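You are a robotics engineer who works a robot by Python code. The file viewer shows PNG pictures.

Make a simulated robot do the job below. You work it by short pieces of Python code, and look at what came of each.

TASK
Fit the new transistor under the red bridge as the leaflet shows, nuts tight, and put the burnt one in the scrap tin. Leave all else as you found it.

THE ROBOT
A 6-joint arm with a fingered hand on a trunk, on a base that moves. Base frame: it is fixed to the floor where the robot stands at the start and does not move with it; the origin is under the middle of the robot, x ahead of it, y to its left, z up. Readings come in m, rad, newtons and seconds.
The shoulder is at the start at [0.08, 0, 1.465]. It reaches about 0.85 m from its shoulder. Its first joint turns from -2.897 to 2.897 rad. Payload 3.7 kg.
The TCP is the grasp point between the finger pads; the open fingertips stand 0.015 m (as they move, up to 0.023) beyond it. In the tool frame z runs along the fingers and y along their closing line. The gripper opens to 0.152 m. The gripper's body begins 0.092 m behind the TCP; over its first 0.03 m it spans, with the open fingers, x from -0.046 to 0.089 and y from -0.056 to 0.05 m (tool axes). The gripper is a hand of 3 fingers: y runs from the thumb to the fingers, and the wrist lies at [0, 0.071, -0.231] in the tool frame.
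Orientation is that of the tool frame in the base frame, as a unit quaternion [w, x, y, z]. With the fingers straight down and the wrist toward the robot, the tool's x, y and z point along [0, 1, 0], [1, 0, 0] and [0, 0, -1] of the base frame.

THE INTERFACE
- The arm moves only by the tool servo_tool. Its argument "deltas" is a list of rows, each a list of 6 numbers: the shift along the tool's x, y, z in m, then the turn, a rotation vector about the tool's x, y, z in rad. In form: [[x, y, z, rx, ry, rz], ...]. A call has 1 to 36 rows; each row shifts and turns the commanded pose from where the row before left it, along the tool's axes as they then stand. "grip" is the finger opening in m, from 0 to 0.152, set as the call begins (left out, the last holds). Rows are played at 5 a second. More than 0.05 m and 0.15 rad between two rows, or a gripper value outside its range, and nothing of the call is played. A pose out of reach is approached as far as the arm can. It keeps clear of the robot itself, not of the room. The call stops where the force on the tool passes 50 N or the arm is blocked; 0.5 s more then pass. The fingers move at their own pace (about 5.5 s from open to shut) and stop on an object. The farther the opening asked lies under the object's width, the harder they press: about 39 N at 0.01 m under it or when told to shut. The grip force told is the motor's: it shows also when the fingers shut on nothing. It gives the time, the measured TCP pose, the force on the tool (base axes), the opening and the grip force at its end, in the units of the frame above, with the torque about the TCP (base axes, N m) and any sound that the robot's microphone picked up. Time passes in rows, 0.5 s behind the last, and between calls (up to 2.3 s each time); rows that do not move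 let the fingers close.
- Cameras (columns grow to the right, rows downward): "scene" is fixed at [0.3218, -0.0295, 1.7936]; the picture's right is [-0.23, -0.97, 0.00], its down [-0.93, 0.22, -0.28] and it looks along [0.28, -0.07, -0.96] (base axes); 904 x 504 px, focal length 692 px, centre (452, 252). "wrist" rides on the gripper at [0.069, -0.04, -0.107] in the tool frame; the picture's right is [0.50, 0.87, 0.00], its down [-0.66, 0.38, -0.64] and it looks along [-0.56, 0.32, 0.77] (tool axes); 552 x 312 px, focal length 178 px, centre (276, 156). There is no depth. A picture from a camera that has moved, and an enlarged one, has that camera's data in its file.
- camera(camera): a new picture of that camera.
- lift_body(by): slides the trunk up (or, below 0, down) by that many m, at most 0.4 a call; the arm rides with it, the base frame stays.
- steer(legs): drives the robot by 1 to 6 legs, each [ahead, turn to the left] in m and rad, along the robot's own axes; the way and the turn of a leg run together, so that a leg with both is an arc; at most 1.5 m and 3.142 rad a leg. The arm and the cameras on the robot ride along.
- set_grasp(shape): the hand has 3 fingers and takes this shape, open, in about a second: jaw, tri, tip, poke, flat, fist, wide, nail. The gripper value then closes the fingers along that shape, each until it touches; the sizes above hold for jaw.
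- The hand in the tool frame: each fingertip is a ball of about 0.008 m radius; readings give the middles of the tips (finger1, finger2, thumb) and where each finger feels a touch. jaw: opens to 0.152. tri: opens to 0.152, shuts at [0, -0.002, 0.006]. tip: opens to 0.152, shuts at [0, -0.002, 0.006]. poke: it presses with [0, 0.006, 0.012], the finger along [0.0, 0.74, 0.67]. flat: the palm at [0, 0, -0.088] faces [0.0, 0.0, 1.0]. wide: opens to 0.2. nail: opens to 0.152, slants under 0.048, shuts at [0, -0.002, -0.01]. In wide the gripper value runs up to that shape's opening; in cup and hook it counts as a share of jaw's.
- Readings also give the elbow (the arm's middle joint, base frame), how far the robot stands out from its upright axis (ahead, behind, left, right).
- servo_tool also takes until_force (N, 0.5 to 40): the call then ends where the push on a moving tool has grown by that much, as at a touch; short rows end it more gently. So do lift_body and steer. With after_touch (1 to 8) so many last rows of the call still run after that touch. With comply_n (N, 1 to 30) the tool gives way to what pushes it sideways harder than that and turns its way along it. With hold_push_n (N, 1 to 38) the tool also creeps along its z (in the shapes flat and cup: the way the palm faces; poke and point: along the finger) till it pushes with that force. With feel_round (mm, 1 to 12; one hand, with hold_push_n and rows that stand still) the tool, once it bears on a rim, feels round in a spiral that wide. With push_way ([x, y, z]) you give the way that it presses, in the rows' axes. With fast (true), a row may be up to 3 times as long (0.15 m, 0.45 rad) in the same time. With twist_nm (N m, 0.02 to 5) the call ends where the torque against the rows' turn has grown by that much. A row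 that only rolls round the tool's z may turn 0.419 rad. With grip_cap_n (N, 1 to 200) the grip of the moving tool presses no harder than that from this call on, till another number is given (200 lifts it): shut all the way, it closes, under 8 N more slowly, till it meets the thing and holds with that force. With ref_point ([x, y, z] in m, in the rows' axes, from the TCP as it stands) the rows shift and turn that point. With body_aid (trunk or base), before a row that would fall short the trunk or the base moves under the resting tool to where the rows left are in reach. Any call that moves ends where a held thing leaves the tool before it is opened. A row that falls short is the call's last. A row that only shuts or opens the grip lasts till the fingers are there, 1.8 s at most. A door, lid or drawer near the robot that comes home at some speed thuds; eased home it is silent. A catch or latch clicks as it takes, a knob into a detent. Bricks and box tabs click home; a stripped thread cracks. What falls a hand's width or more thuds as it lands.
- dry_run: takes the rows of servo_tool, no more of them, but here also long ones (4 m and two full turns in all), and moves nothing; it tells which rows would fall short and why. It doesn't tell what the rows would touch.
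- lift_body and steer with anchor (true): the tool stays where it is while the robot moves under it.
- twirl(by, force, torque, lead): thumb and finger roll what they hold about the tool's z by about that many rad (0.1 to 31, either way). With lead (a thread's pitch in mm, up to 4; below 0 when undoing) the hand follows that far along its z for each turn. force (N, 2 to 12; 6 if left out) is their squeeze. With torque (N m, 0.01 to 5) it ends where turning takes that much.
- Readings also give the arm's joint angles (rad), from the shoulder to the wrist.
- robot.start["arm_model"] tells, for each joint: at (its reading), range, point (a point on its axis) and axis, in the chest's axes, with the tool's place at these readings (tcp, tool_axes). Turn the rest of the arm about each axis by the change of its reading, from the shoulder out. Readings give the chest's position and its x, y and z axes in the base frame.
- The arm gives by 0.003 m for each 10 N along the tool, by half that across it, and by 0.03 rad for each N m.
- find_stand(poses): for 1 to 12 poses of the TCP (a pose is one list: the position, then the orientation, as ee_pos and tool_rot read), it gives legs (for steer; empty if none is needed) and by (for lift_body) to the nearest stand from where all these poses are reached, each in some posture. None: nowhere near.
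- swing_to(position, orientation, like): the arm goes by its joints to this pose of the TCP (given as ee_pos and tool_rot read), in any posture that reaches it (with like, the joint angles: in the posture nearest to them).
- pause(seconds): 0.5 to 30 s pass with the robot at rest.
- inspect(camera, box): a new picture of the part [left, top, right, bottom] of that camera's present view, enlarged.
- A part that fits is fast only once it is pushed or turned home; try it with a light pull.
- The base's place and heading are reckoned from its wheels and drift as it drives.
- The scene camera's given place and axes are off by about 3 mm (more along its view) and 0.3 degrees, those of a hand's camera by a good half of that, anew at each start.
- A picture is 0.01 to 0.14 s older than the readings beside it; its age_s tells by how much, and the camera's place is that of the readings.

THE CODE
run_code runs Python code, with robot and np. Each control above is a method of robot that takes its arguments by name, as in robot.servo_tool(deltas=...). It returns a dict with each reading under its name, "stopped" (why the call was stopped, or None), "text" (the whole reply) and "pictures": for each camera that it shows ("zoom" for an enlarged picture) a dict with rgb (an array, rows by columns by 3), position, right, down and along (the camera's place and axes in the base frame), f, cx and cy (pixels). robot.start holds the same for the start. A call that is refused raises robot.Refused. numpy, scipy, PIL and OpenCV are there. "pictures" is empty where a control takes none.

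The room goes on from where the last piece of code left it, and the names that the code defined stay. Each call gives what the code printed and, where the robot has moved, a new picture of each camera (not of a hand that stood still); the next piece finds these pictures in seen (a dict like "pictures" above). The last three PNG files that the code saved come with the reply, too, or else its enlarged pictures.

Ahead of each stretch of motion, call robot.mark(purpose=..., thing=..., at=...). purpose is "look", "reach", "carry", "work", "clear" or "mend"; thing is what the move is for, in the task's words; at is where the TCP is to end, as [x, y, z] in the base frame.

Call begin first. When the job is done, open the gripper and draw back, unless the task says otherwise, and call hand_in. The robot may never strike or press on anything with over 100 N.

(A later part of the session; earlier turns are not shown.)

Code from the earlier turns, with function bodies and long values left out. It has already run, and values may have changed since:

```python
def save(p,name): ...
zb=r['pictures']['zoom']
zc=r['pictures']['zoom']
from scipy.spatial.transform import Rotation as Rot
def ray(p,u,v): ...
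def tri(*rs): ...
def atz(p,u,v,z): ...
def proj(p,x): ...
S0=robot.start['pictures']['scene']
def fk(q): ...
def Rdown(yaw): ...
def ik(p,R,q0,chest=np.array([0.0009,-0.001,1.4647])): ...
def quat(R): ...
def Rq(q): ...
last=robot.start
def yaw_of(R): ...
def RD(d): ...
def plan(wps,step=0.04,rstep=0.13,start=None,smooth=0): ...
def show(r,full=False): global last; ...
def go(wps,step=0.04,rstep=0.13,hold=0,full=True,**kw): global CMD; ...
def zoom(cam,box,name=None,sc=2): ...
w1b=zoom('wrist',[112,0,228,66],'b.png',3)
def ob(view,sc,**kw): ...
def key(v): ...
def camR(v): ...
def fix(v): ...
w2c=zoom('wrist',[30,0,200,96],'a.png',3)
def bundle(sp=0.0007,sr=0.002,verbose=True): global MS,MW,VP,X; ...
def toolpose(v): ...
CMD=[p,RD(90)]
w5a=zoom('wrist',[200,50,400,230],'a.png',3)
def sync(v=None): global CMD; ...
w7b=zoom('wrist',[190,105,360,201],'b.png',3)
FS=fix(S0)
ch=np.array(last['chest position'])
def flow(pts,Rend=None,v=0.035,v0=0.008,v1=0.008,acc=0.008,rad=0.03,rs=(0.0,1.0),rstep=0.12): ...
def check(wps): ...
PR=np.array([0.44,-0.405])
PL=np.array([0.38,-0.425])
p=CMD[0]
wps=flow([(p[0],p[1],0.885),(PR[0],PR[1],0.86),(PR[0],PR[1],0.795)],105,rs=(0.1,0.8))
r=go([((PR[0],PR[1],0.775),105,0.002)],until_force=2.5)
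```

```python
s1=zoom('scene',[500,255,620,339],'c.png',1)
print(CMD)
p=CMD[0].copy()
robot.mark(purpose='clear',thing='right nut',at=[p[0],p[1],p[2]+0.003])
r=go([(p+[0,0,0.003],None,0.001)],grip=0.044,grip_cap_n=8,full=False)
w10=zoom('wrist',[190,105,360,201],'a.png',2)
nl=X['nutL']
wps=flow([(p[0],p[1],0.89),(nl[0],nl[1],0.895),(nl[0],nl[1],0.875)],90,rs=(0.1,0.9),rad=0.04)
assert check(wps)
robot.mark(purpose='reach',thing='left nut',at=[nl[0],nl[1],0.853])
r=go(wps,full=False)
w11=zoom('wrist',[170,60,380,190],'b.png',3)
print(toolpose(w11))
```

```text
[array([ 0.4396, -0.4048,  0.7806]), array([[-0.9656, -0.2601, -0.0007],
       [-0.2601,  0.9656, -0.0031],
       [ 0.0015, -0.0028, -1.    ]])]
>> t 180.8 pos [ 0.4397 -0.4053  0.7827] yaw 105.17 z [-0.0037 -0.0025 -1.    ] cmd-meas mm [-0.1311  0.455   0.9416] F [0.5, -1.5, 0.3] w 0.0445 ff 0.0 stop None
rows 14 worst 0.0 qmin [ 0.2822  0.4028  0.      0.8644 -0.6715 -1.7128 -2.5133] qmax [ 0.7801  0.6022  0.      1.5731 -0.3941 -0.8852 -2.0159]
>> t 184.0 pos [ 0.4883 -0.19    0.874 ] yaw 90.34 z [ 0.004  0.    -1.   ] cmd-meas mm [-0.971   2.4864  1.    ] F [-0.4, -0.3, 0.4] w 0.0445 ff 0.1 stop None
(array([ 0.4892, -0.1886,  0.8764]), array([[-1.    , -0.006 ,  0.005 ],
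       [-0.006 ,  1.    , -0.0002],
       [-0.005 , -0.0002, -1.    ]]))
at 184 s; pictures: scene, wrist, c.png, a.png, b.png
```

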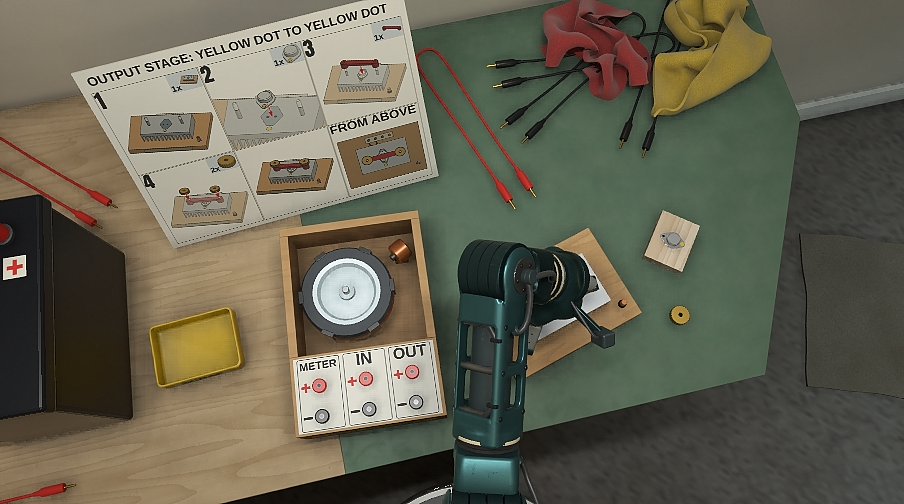

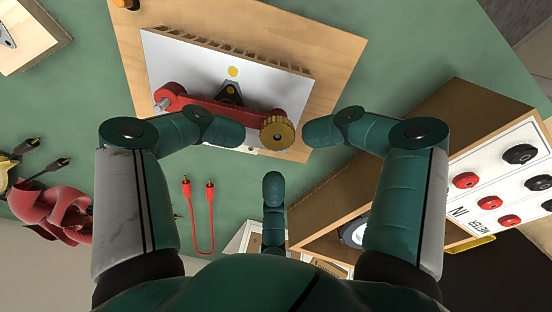

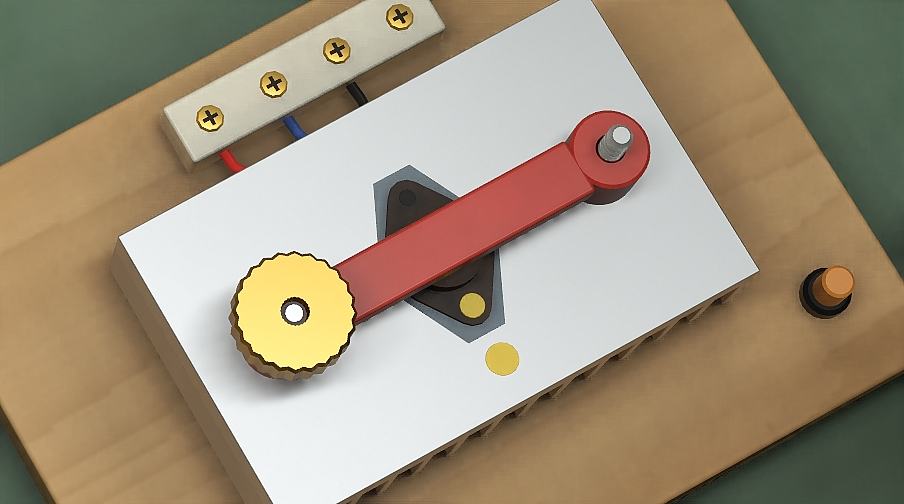

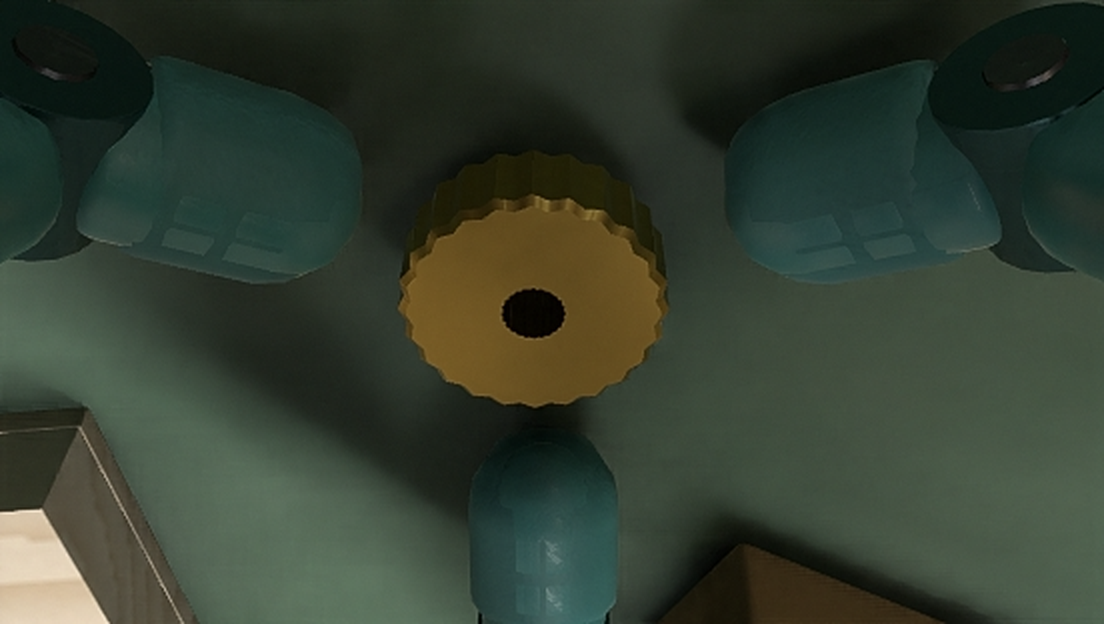

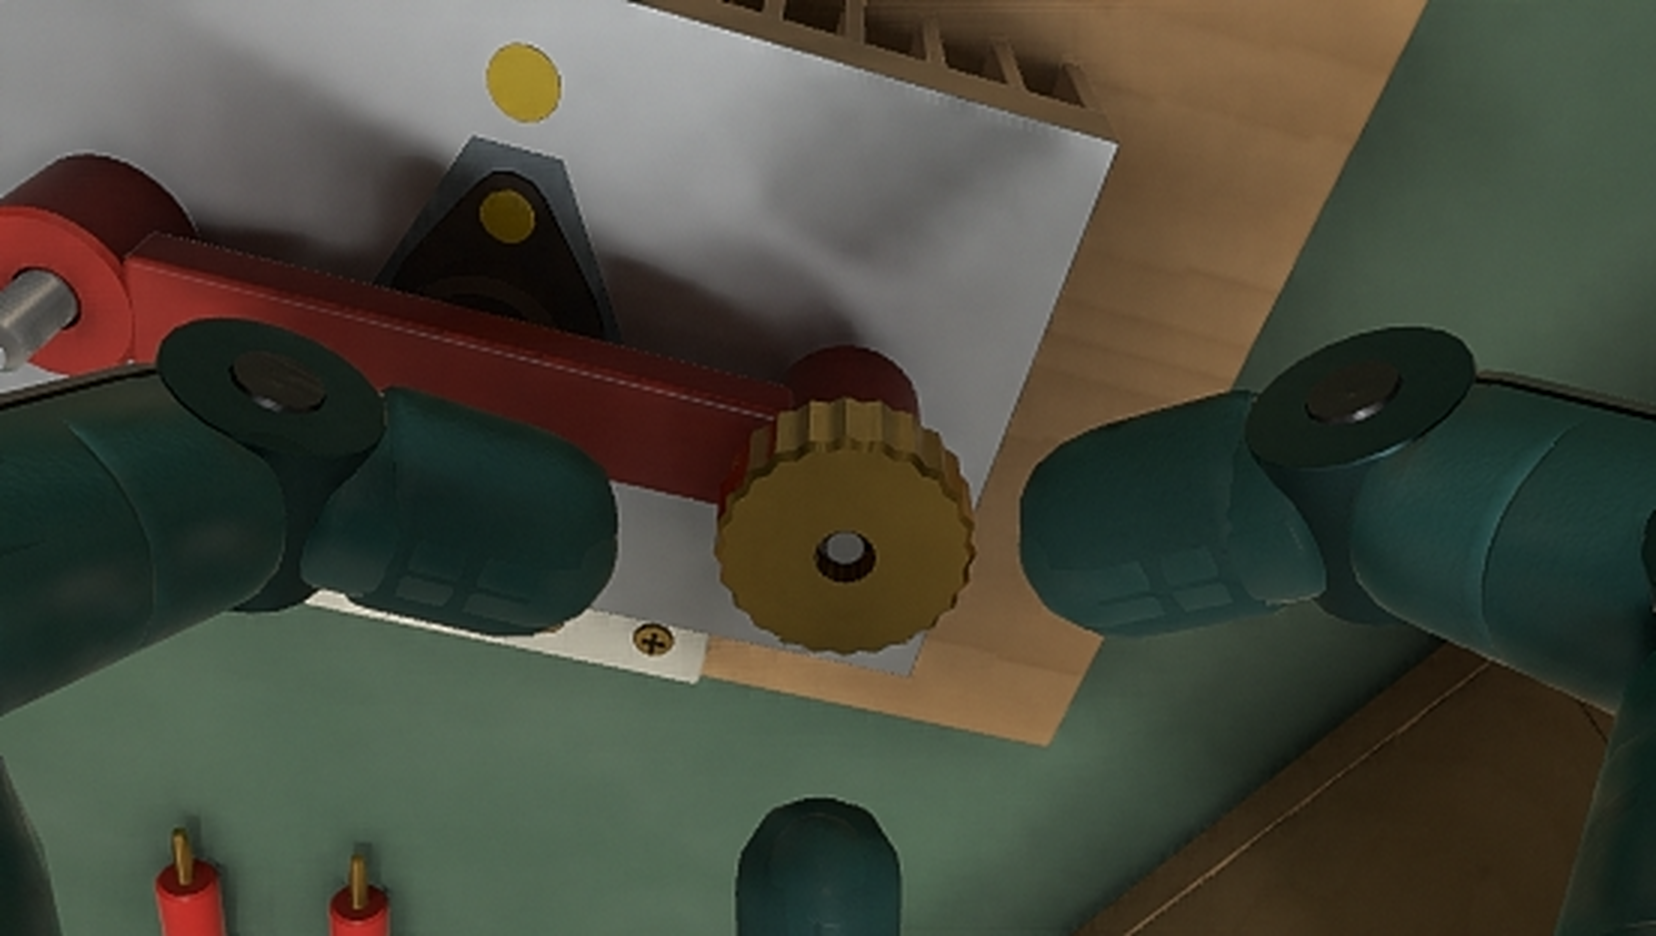

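```python
ob(w11,3,dot=(524,82),tdot=(507,216),m3=(472,135),m4=(564,160),cFL=(1118,146),cBL=(909,678),bBL=(1048,746),s1=(653,640),nutL=(845,556),studL=(845,546))
bundle(verbose=['nutR','nutL','dot'])
p,R=toolpose(w11);print(p,R[:,2],CMD[0])
CMD[0]=(CMD[0]+2*p)/3
nl=X['nutL']
r=go([((nl[0],nl[1],0.868),90,0.008),((nl[0],nl[1],0.8525),90,0.006)],until_force=5,full=False)
w12=zoom('wrist',[190,105,360,201],'a.png',3)
```

```text
cost 31.371495606699458 wrist [ 1.8668  0.6948  1.0185  2.7863 -1.251  -2.6316] sd [0.2969 1.33   1.5322 1.5871 1.821  1.9239] 
scene [ 0.9939  0.0292 -2.5081  0.3982  2.1524 -2.4916]
[ 0.1888 -0.3192  1.0519] [-0.0871  0.0661 -0.5494  1.3566 -0.4276  1.4454]
[ 0.4196 -0.229   0.9831] [-0.5155 -0.4996  0.3517  0.5591 -0.472  -0.2979]
[ 0.4402 -0.3113  0.9591] [-0.0708  0.883   0.0648  0.307   0.1809 -2.3467]
[ 0.4436 -0.3069  1.117 ] [-0.0811  0.4139  0.5592 -0.4372 -0.6787  0.433 ]
[ 0.4448 -0.3061  0.9973] [-0.1188 -0.5409 -0.3868 -0.803  -0.5136  1.0886]
[ 0.4731 -0.3409  0.9624] [ 0.6708 -0.2373  0.0853  0.256   0.7815 -1.4919]
dot [ 0.471  -0.2373  0.8334] [0.7 0.5 2.1]
nutR [ 0.5105 -0.272   0.8661] [0.7 0.5 2. ]
nutL [ 0.4873 -0.1873  0.866 ] [0.6 0.6 2. ]
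[ 0.4893 -0.1892  0.8758] [ 0.0048 -0.0009 -1.    ] [ 0.4873 -0.1875  0.875 ]
>> t 185.3 pos [ 0.4872 -0.1884  0.8522] yaw 90.34 z [ 0.004  0.    -1.   ] cmd-meas mm [0.1046 1.1104 0.3   ] F [-0.6, 0.5, -0.7] w 0.0445 ff 0.1 stop None
at 185 s; pictures: scene, wrist, a.png
```

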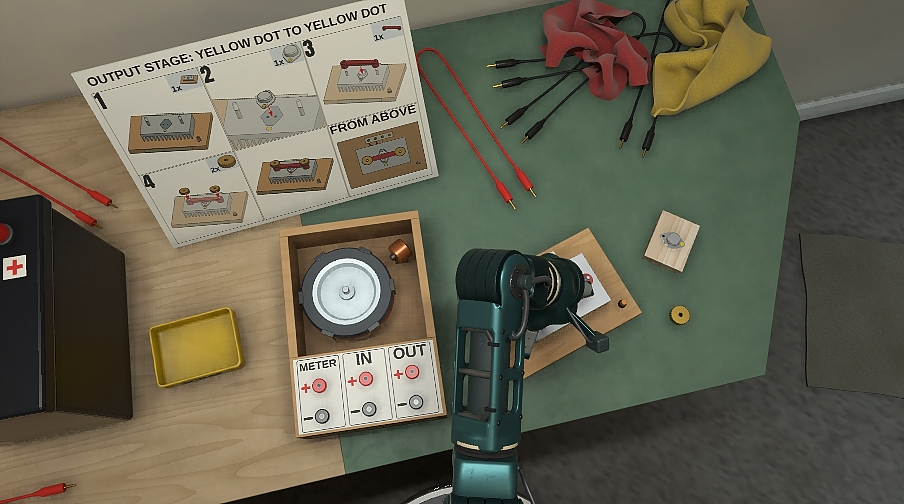

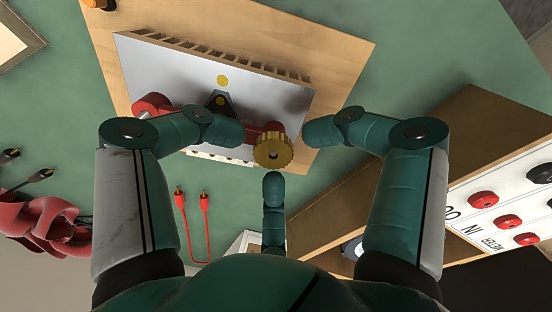

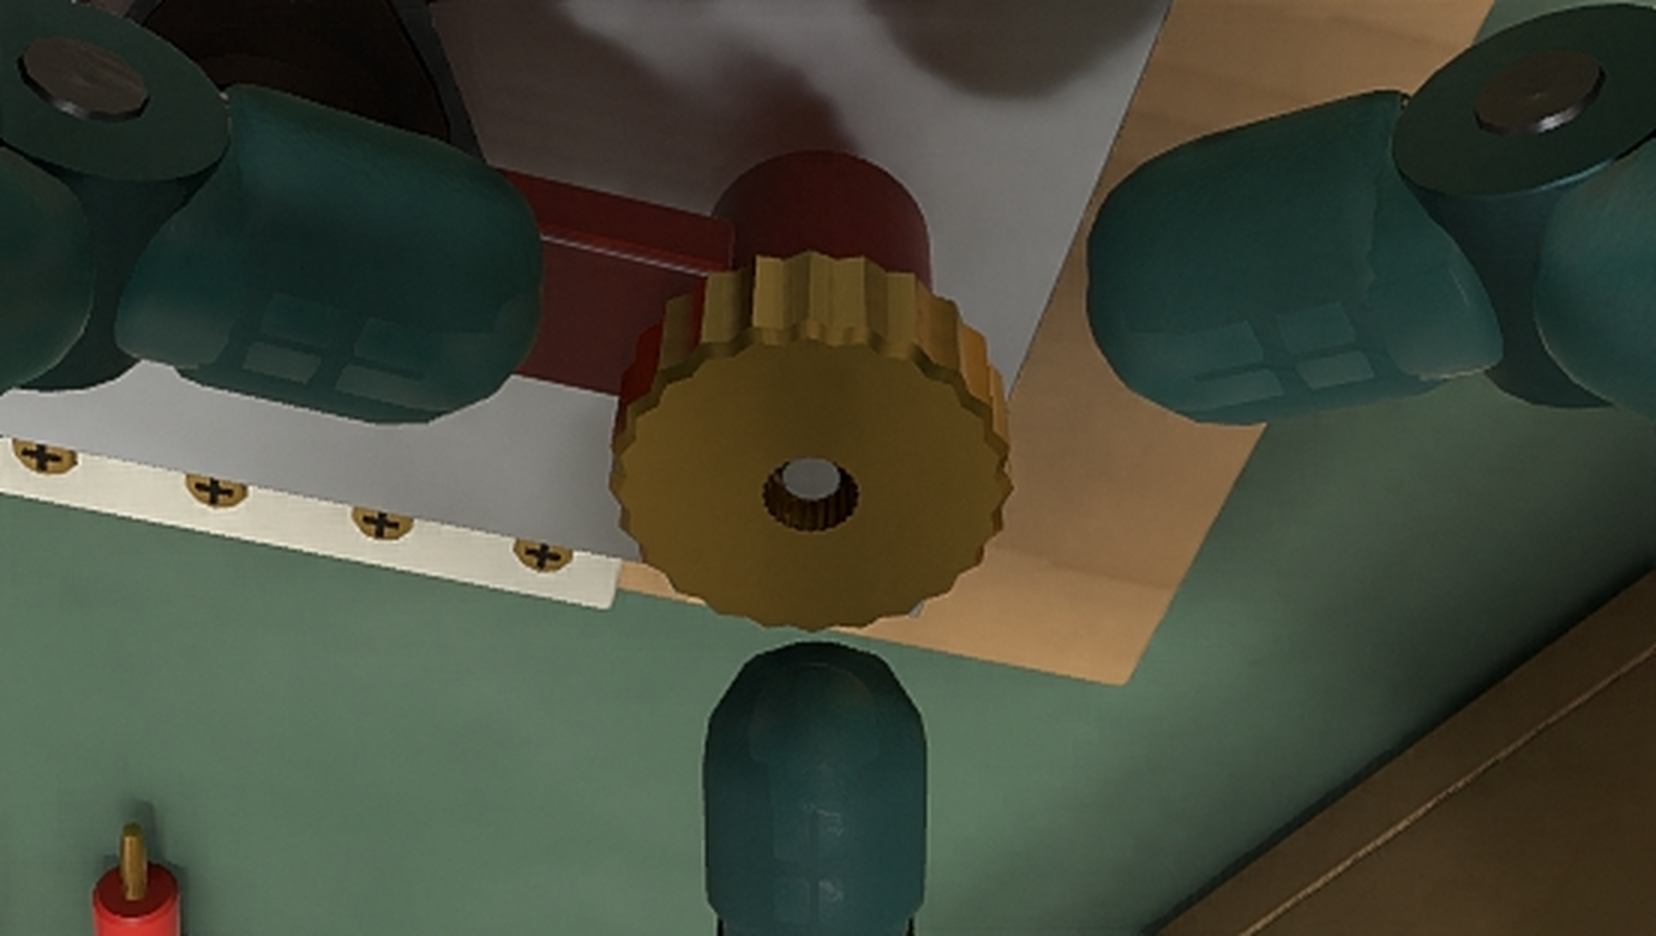

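```python
ob(w12,3,nutL=(810,494),s1=(542,554),s2=(381,523),s3=(214,489),s4=(41,455))
robot.mark(purpose='work',thing='left nut',at=[nl[0],nl[1],0.858])
r=robot.twirl(by=-7.33,force=8,lead=-1.0);show(r,True)
w13=zoom('wrist',[190,105,360,201],'a.png',3)
```

```text
t: 253.6
ee_pos: [0.4872, -0.1882, 0.8519]
tool_rot: [-0.007, -0.262, 0.965, 0.004]
wrist_force: [-0.2, 0.7, 0.3]
mean force: [-0.2, 0.06, -0.56]
ft_torque: [0.02, 0.0, -0.01]
width: 0.032
finger_force: 0.1
shape: nail
fingertips: [[0.0216, 0.0113, -0.01], [-0.0222, 0.012, -0.0107], [0.0002, -0.0252, -0.0096]]
joint angles: [0.328, 0.307, 0.0, 1.595, -0.445, -1.372, -2.464]
elbow: [0.2099, -0.0441, 1.0333]
trunk travel left (down, up): [-0.706, 0.134]
robot x, y, heading: [0.0006, -0.003, -0.0]
stands out: [0.539, 0.268, 0.304, 0.304]
chest position: [0.001, 0.0008, 1.3453]
chest axes: [[1.0, 0.0, 0.0], [0.0, 1.0, 0.0001], [0.0, -0.0001, 1.0]]
fingers rolled: -6.807
strokes: 9
>> t 253.6 pos [ 0.4872 -0.1882  0.8519] yaw 120.38 z [-0.0156  0.0041 -0.9999] cmd-meas mm [0.1046 0.9104 0.6   ] F [-0.2, 0.7, 0.3] w 0.032 ff 0.1 stop None
at 254 s; pictures: scene, wrist, a.png
```

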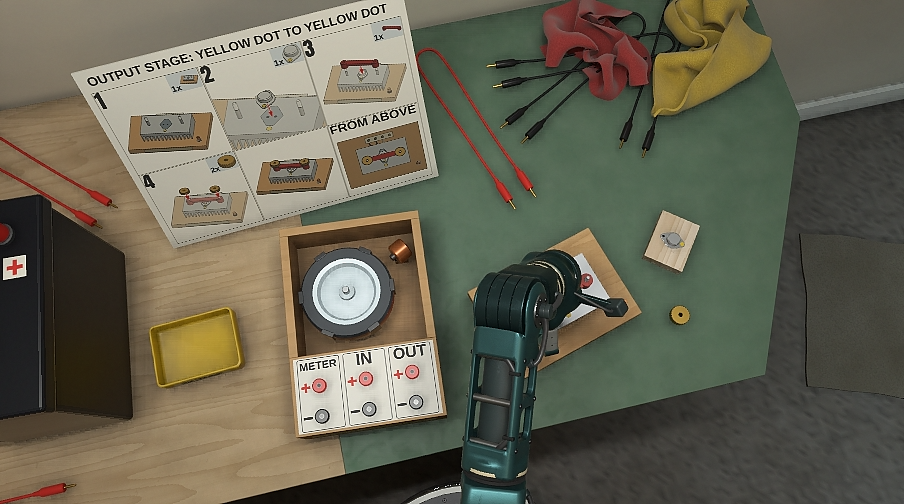

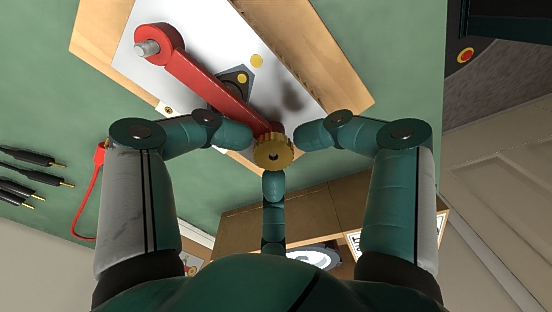

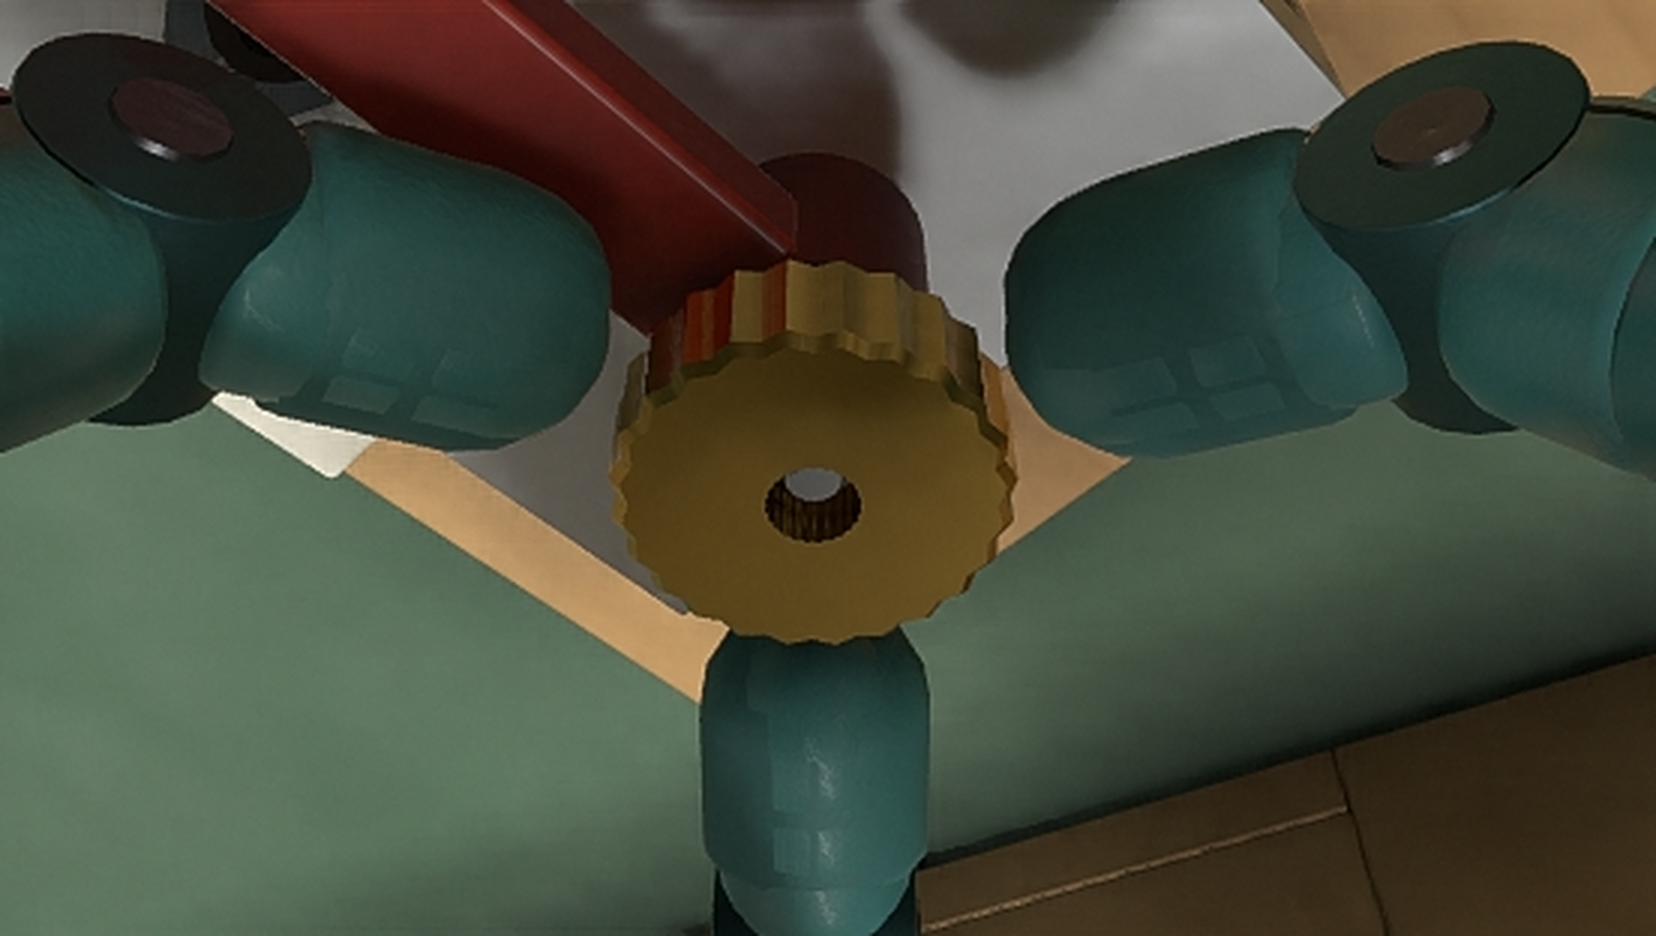

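```python
w13a=zoom('wrist',[100,10,300,123],'c.png',3)
sync(w13)
r=go([((nl[0],nl[1],0.8535),90)],full=False)
for i in range(3):
    r=robot.twirl(by=-7.33,force=6,lead=-1.0);show(r);print(r.get('fingers rolled'),r.get('strokes'))
    if r['stopped']: break
    if abs(yaw_of(Rq(r['tool_rot']))-90)>10:
        sync();r=go([((nl[0],nl[1],CMD[0][2]),90)],full=False)
print(r['text'])
w14=zoom('wrist',[190,105,360,201],'a.png',3)
```

```text
>> t 255.1 pos [ 0.4849 -0.1876  0.8545] yaw 90.11 z [ 0.006 -0.004 -1.   ] cmd-meas mm [ 2.4046  0.3104 -1.    ] F [0.1, 0.2, 0.6] w 0.0323 ff 0.2 stop None
>> t 322.5 pos [ 0.487  -0.1871  0.8541] yaw 120.96 z [-0.0074  0.0042 -1.    ] cmd-meas mm [ 0.3046 -0.1896 -0.6   ] F [-0.6, 0.5, -0.4] w 0.0323 ff 0.0 stop None
-6.807 9
>> t 323.9 pos [ 0.4887 -0.1878  0.8537] yaw 89.66 z [ 0.     0.004 -1.   ] cmd-meas mm [-1.3954  0.5104  0.188 ] F [-0.1, -0.3, -0.5] w 0.0328 ff 0.0 stop None
>> t 379.1 pos [ 0.4879 -0.1876  0.8584] yaw 121.11 z [ 0.0015 -0.0203 -0.9998] cmd-meas mm [-0.5954  0.3104 -4.512 ] F [0.6, 0.0, -0.7] w 0.025 ff 5.0 stop it has come off its thread and is still held
-6.283 8
t: 379.1
ee_pos: [0.4879, -0.1876, 0.8584]
tool_rot: [-0.002, -0.268, 0.963, -0.01]
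wrist_force: [0.6, 0.0, -0.7]
ft_torque: [0.0, 0.0, -0.01]
width: 0.025
finger_force: 5.0
shape: nail
fingertips: [[0.016, 0.0099, -0.0095], [-0.0172, 0.0099, -0.0098], [0.0, -0.0214, -0.0108]]
touch: [[0.0121, 0.0078, -0.0098], [-0.0136, 0.006, -0.01], [0.0009, -0.0153, -0.0109]]
joint angles: [0.321, 0.293, 0.0, 1.635, -0.456, -1.37, -2.473]
elbow: [0.2054, -0.0427, 1.0267]
trunk travel left (down, up): [-0.706, 0.134]
robot x, y, heading: [0.0006, -0.003, -0.0]
stands out: [0.538, 0.268, 0.304, 0.304]
chest position: [0.001, 0.0009, 1.3453]
chest axes: [[1.0, 0.0, 0.0], [0.0, 1.0, 0.0], [0.0, 0.0, 1.0]]
fingers rolled: -6.283
strokes: 8
stopped: it has come off its thread and is still held
at 379 s; pictures: scene, wrist, c.png, a.png
```

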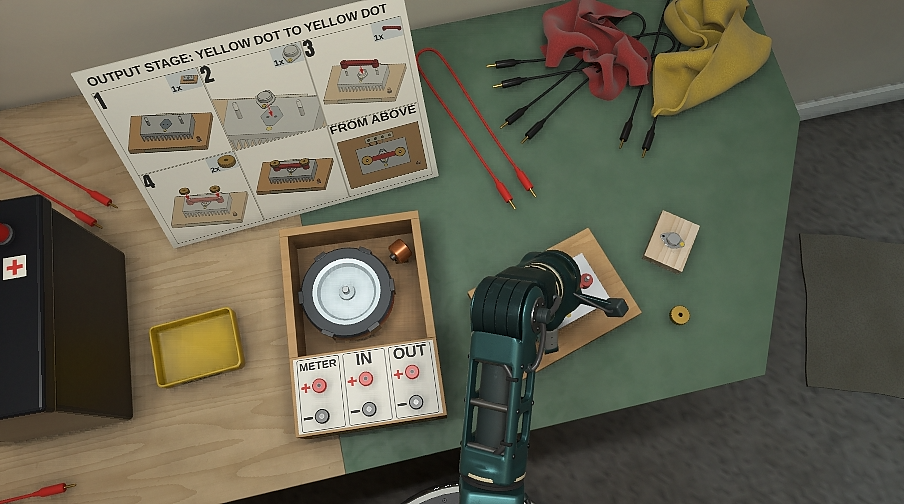

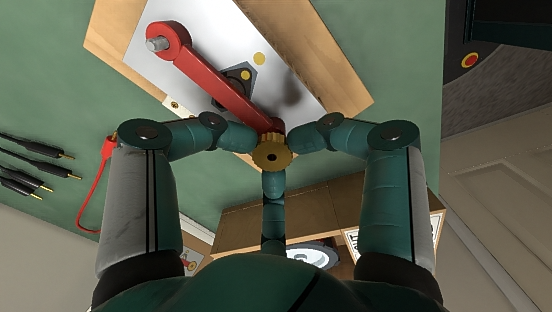

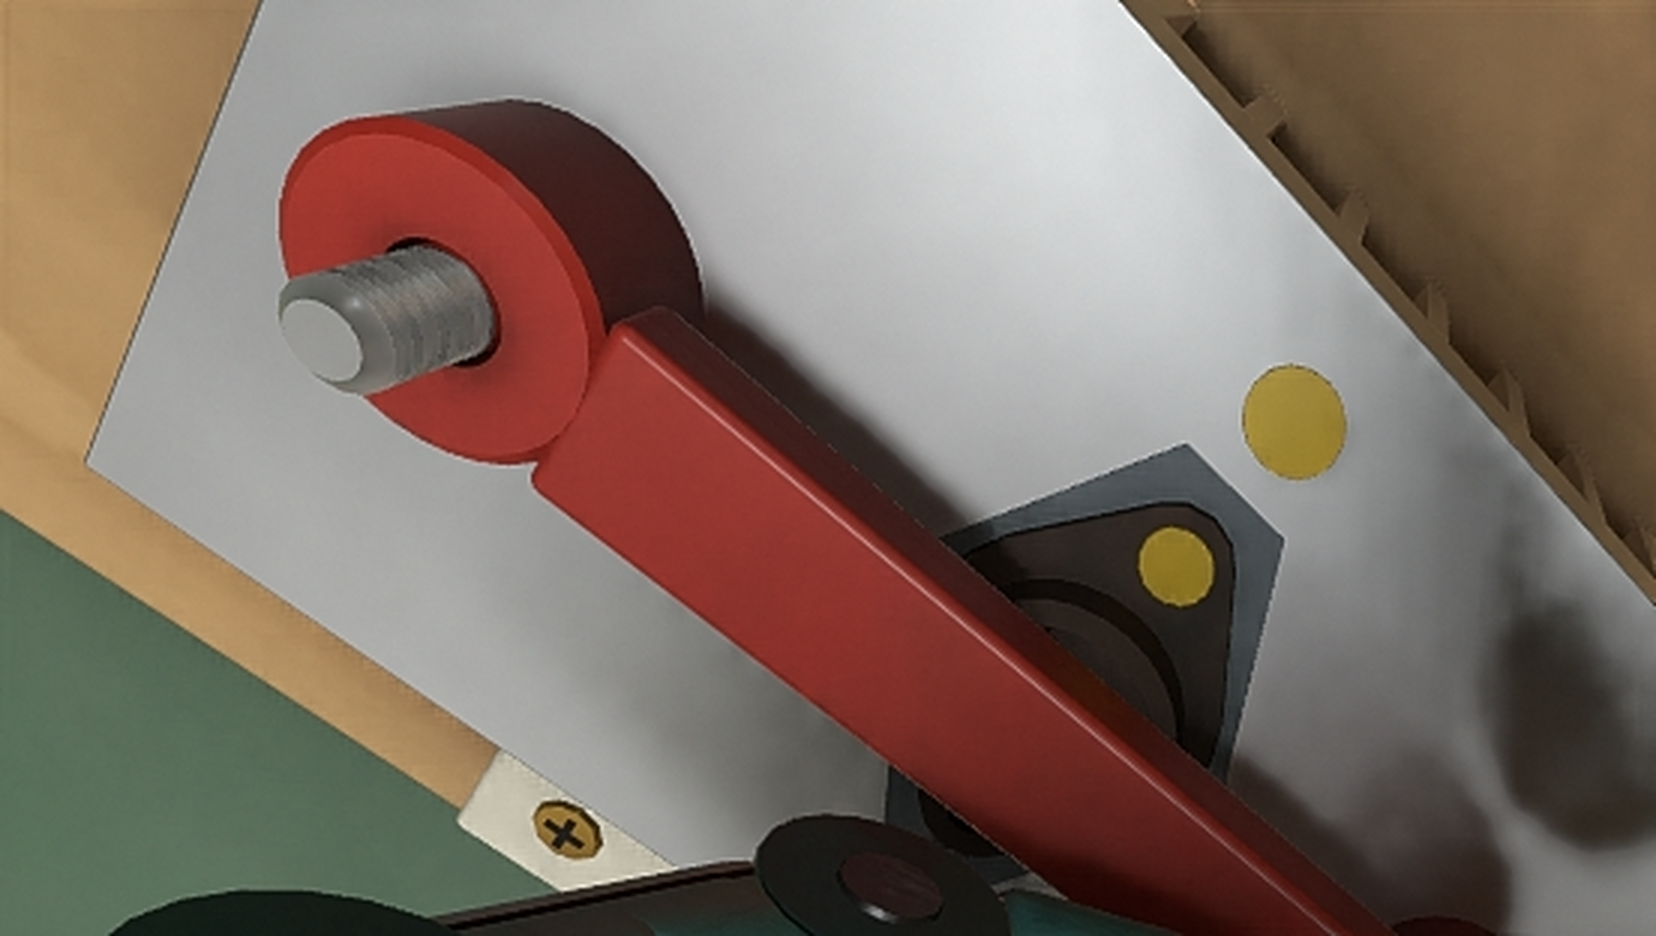

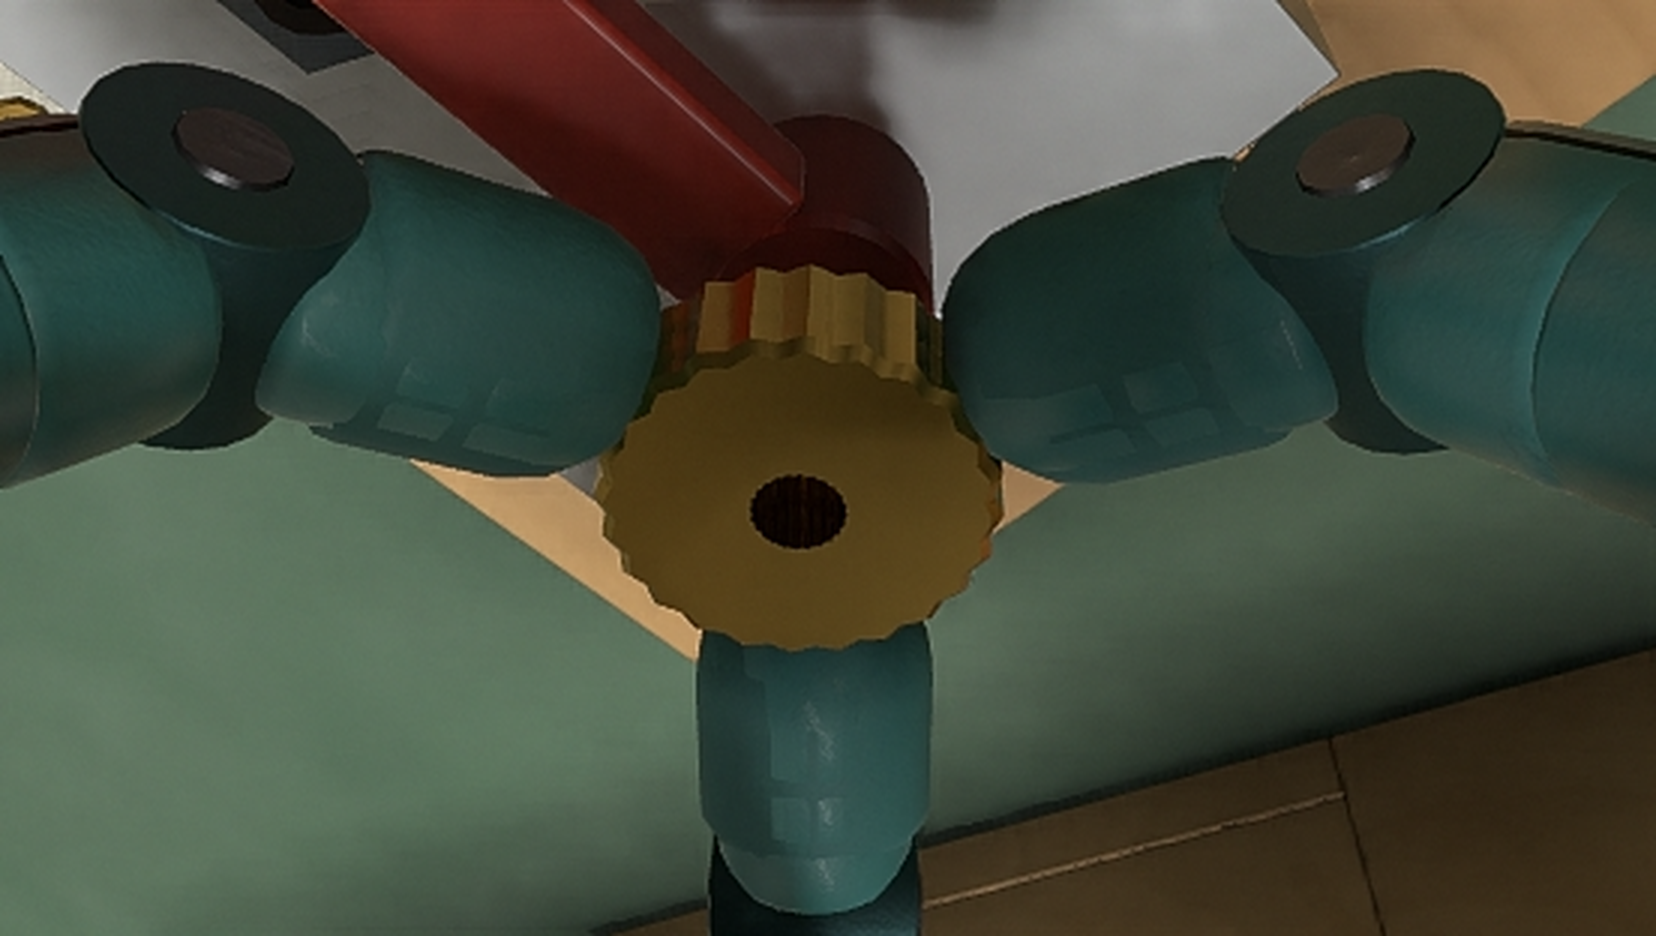

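```python
ob(w13a,3,dot=(1294,422),tdot=(1176,567),m3=(1186,443),m4=(1285,540),cBR=(86,464),s4=(567,829),studR=(321,339))
sync(w14)
p=CMD[0]
wps=flow([(p[0],p[1],0.888),(PL[0],PL[1],0.86),(PL[0],PL[1],0.792)],95,rs=(0.1,0.8))
assert check(wps)
robot.mark(purpose='carry',thing='left nut',at=[PL[0],PL[1],0.781])
r=go(wps,full=False,grip_cap_n=10)
r=go([((PL[0],PL[1],0.774),95,0.002)],until_force=2.5)
w15=zoom('wrist',[190,105,360,201],'b.png',2)
s2=zoom('scene',[500,255,620,339],'c.png',2)
bundle(verbose=['nutR','nutL','dot','studR','studL','m1','m2','m3','m4','tdot'])
```

```text
rows 14 worst 0.0 qmin [ 0.3216  0.2982  0.      1.0136 -0.4534 -1.443  -2.5537] qmax [ 0.8819  0.5215  0.      1.7142 -0.3992 -0.9802 -2.3924]
>> t 382.3 pos [ 0.3799 -0.4256  0.7916] yaw 95.16 z [-0.0021  0.0019 -1.    ] cmd-meas mm [0.1 0.6 0.4] F [-0.5, 0.1, -1.3] w 0.0249 ff 6.9 stop None
t: 384.6
ee_pos: [0.3793, -0.4265, 0.7777]
tool_rot: [-0.002, -0.045, 0.999, 0.001]
wrist_force: [0.3, -0.2, 0.6]
ft_torque: [-0.02, 0.0, 0.0]
width: 0.025
finger_force: 8.7
shape: nail
fingertips: [[0.016, 0.0099, -0.0095], [-0.017, 0.0099, -0.0108], [0.0004, -0.0211, -0.011]]
touch: [[0.0119, 0.0068, -0.0102], [-0.0116, 0.006, -0.011], [0.001, -0.0152, -0.0111]]
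joint angles: [0.881, 0.538, 0.0, 0.935, -0.473, -0.927, -2.363]
elbow: [0.2121, -0.1612, 1.0717]
joints allow a turn about the tool's z of: [0.698, -0.349]
trunk travel left (down, up): [-0.706, 0.134]
robot x, y, heading: [0.0006, -0.003, -0.0]
stands out: [0.447, 0.268, 0.304, 0.504]
chest position: [0.0011, 0.0008, 1.3452]
chest axes: [[1.0, 0.0, -0.0001], [0.0, 1.0, 0.0001], [0.0001, -0.0001, 1.0]]
stopped in row 9: the force on the tool changed by as much as was asked; the commanded pose now lies on the row's line, as far along as the tool got
>> t 384.6 pos [ 0.3793 -0.4265  0.7777] yaw 95.16 z [-0.0041  0.0018 -1.    ] cmd-meas mm [ 0.7  1.5 -3.7] F [0.3, -0.2, 0.6] w 0.025 ff 8.7 stop stopped in row 9: the force on the tool changed by as much as was asked; the commanded pose now lies on the row's line, as far along as the tool got
cost 36.01917696865201 wrist [ 1.9301  0.6922  1.0912  2.7307 -1.6083 -2.1194] sd [0.2864 1.3159 1.5154 1.5314 1.7377 1.8557] 
scene [ 1.2924 -0.2381 -2.5332  0.4865  1.8001 -1.9296]
[ 0.1888 -0.3192  1.0519] [ 0.0412  0.0639 -0.663   1.5274 -0.0398  1.5575]
[ 0.419  -0.2269  0.9597] [ 0.0859 -0.2385 -0.3335  1.4355 -0.4642  0.9568]
[ 0.4196 -0.229   0.9831] [-0.6466 -0.2938  0.402   0.199  -0.5144 -0.4317]
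[ 0.4402 -0.3113  0.9591] [-0.1666  1.1013  0.0501  0.0714  0.119  -2.4733]
[ 0.4436 -0.3069  1.117 ] [-0.1795  0.5438  0.5707 -0.7464 -0.67    0.2847]
[ 0.4448 -0.3061  0.9973] [-0.2405 -0.3151 -0.3711 -0.9433 -0.4296  0.9947]
[ 0.4503 -0.2563  0.9612] [ 0.6053 -0.6951  0.3759 -0.3886  0.2591 -0.4378]
[ 0.4731 -0.3409  0.9624] [ 0.5095 -0.0817  0.1027  0.0586  0.6466 -1.3928]
dot [ 0.4712 -0.2373  0.8336] [0.6 0.5 2. ]
tdot [ 0.4849 -0.2335  0.8357] [0.6 0.5 2. ]
nutR [ 0.5107 -0.272   0.8662] [0.7 0.5 2. ]
nutL [ 0.4876 -0.1873  0.8661] [0.6 0.5 2. ]
m3 [ 0.4793 -0.2403  0.8336] [0.6 0.5 2. ]
m4 [ 0.4766 -0.2306  0.8335] [0.6 0.5 2. ]
m1 [ 0.5189 -0.219   0.8336] [0.6 0.5 2. ]
m2 [ 0.5216 -0.2287  0.8335] [0.7 0.5 2. ]
studR [ 0.5108 -0.272   0.8644] [0.7 0.5 2. ]
studL [ 0.4875 -0.1873  0.8643] [0.6 0.5 2. ]
at 385 s; pictures: scene, wrist, b.png, c.png
```

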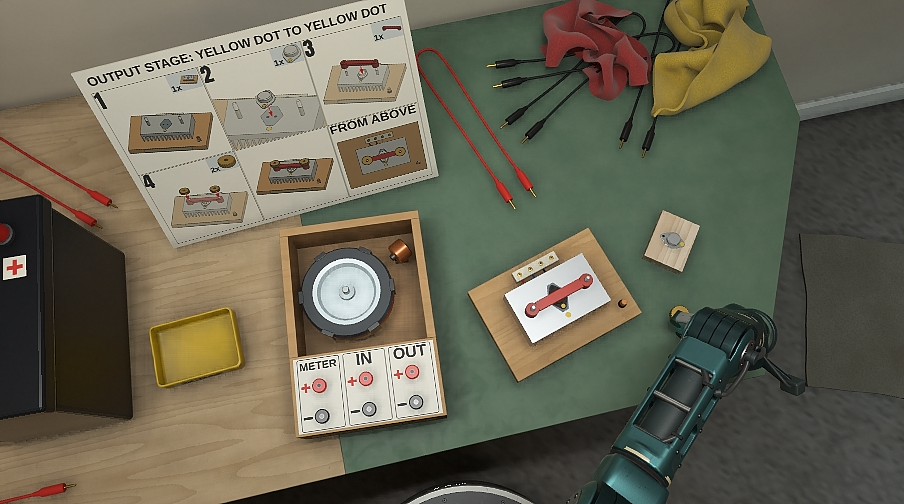

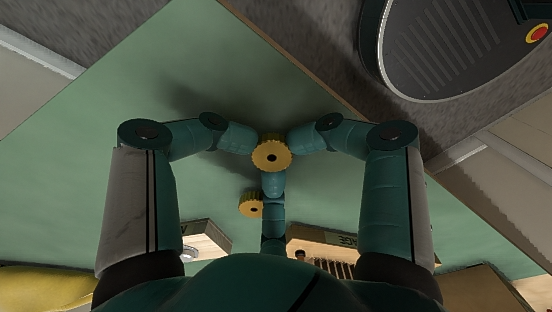

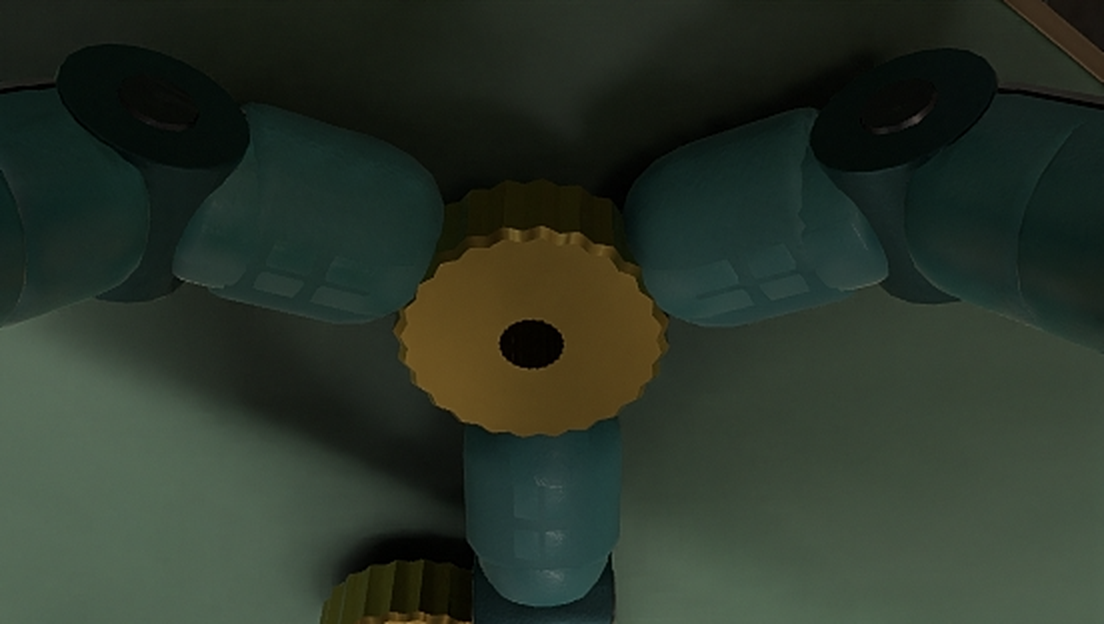

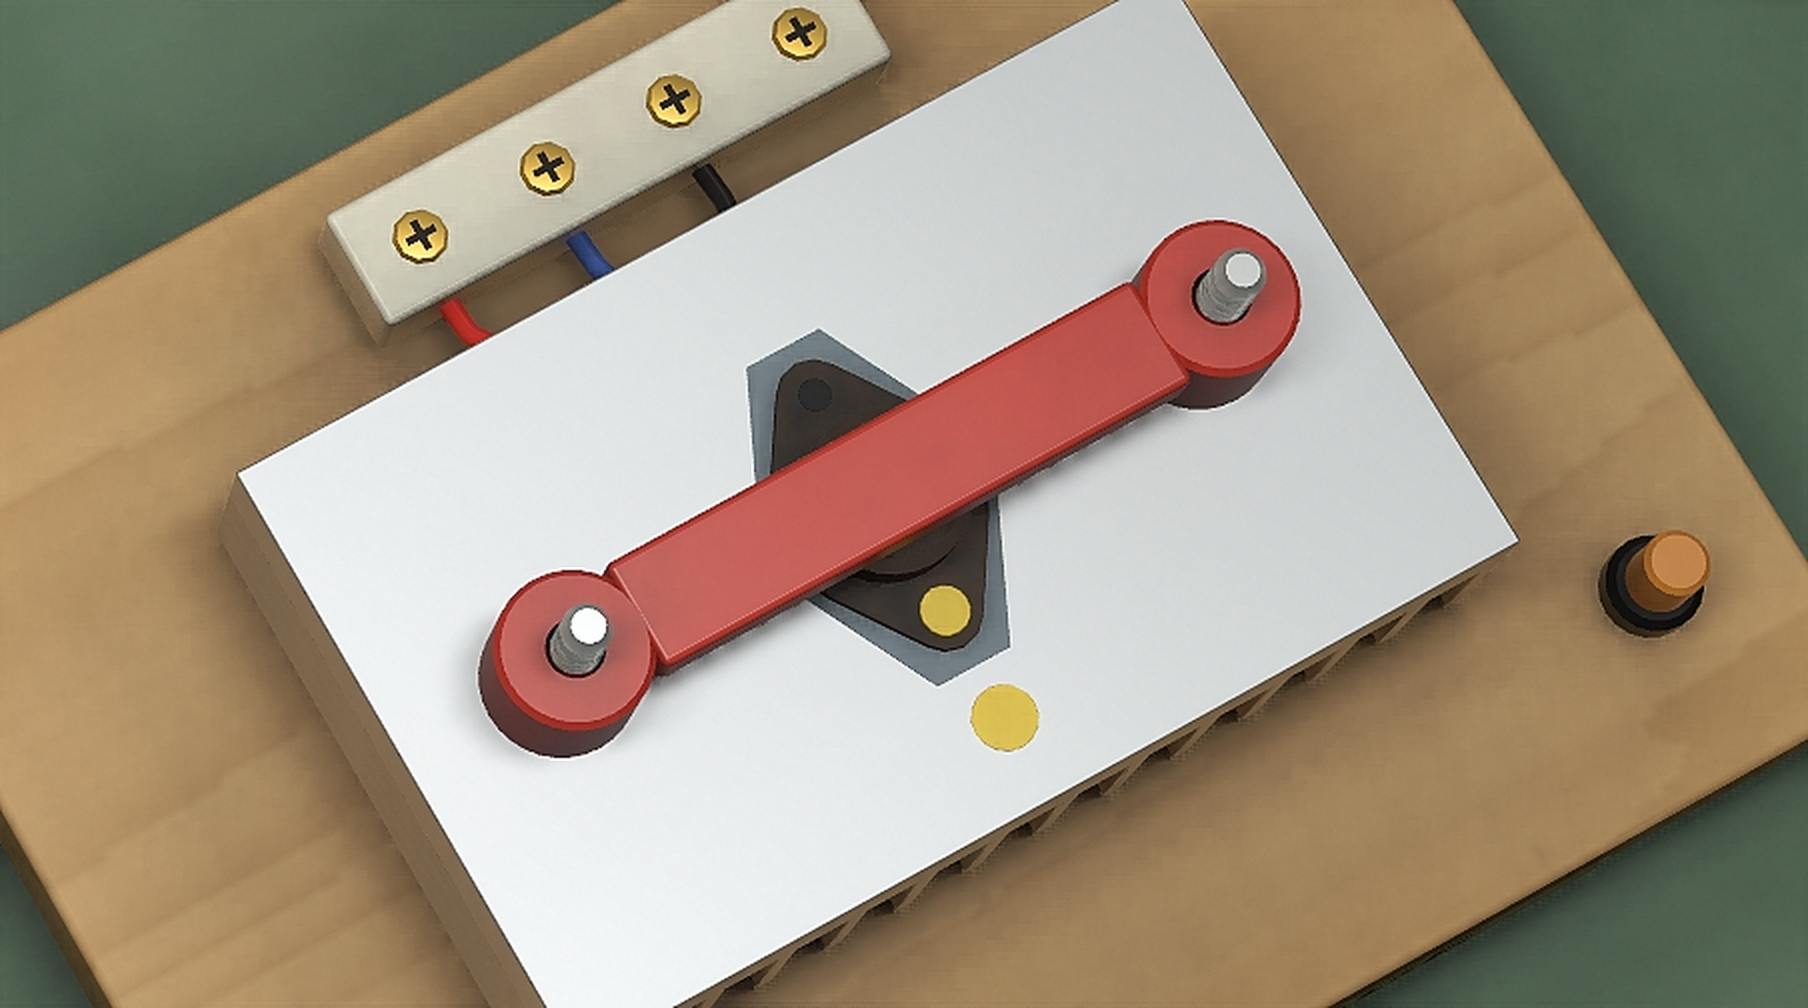

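```python
CEN=(X['studR']+X['studL'])/2;U=X['studL']-X['studR'];U[2]=0;print(np.linalg.norm(U));U/=np.linalg.norm(U);Vv=np.array([U[1],-U[0],0]);HB=np.degrees(np.arctan2(U[1],U[0]));print(CEN,HB)
def onplane(v,u,w,p0,n):
    o,d=ray(v,u,w);return o+d*((np.array(p0)-o)@n)/(d@n)
f13=fix(w13a)
for uv in [(665,307),(622,325),(900,500),(900,572)]: print(uv,onplane(f13,uv[0]/3,uv[1]/3,CEN-0.007*Vv,Vv))
ob(s2,2,holeR=(1222,296),holeL=(576,649));ob(w13a,3,holeR=(440,301))
print('boss top',tri(ray(fix(s2),611,148),ray(f13,440/3,301/3)))
p=CMD[0].copy()
robot.mark(purpose='clear',thing='left nut',at=[p[0],p[1],p[2]+0.003])
r=go([(p+[0,0,0.003],None,0.001)],grip=0.040,full=False)
G=CEN-0.005*Vv;YB=HB-30
wps=flow([(p[0],p[1],0.885),(G[0],G[1],0.89),(G[0],G[1],0.862)],YB,rs=(0.1,0.9),rad=0.04)
assert check(wps)
robot.mark(purpose='reach',thing='red bridge',at=[G[0],G[1],0.8385])
r=go(wps,full=False)
w16=zoom('wrist',[160,50,390,180],'b.png',3)
print(toolpose(w16))
```

```text
0.08788482564139682
[ 0.4992 -0.2296  0.8643] 105.30778707778822
(665, 307) [ 0.5017 -0.2655  0.8453]
(622, 325) [ 0.5017 -0.2655  0.852 ]
(900, 500) [ 0.4971 -0.2487  0.8439]
(900, 572) [ 0.4963 -0.2457  0.8536]
boss top (array([ 0.5109, -0.2721,  0.8514]), [3.480696049609567e-05, 3.48069604961973e-05])
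>> t 386.6 pos [ 0.3801 -0.4246  0.7827] yaw 95.04 z [-0.0021  0.0019 -1.    ] cmd-meas mm [-0.6712 -1.4592 -0.6134] F [-0.2, 0.0, -0.2] w 0.039 ff 0.0 stop None
rows 14 worst 0.0 qmin [ 0.3623  0.4857  0.      0.9975 -0.7041 -1.7334 -2.4554] qmax [ 0.8844  0.5267  0.      1.441  -0.4242 -0.9709 -1.803 ]
>> t 389.7 pos [ 0.494  -0.229   0.8605] yaw 75.18 z [-0.0008 -0.0059 -1.    ] cmd-meas mm [ 0.3277 -1.9656  1.5   ] F [0.1, 0.0, 0.5] w 0.039 ff 0.0 stop None
(array([ 0.4955, -0.2278,  0.8615]), array([[-0.9662,  0.2578, -0.001 ],
       [ 0.2578,  0.9662, -0.0051],
       [-0.0003, -0.0052, -1.    ]]))
at 390 s; pictures: scene, wrist, b.png
```

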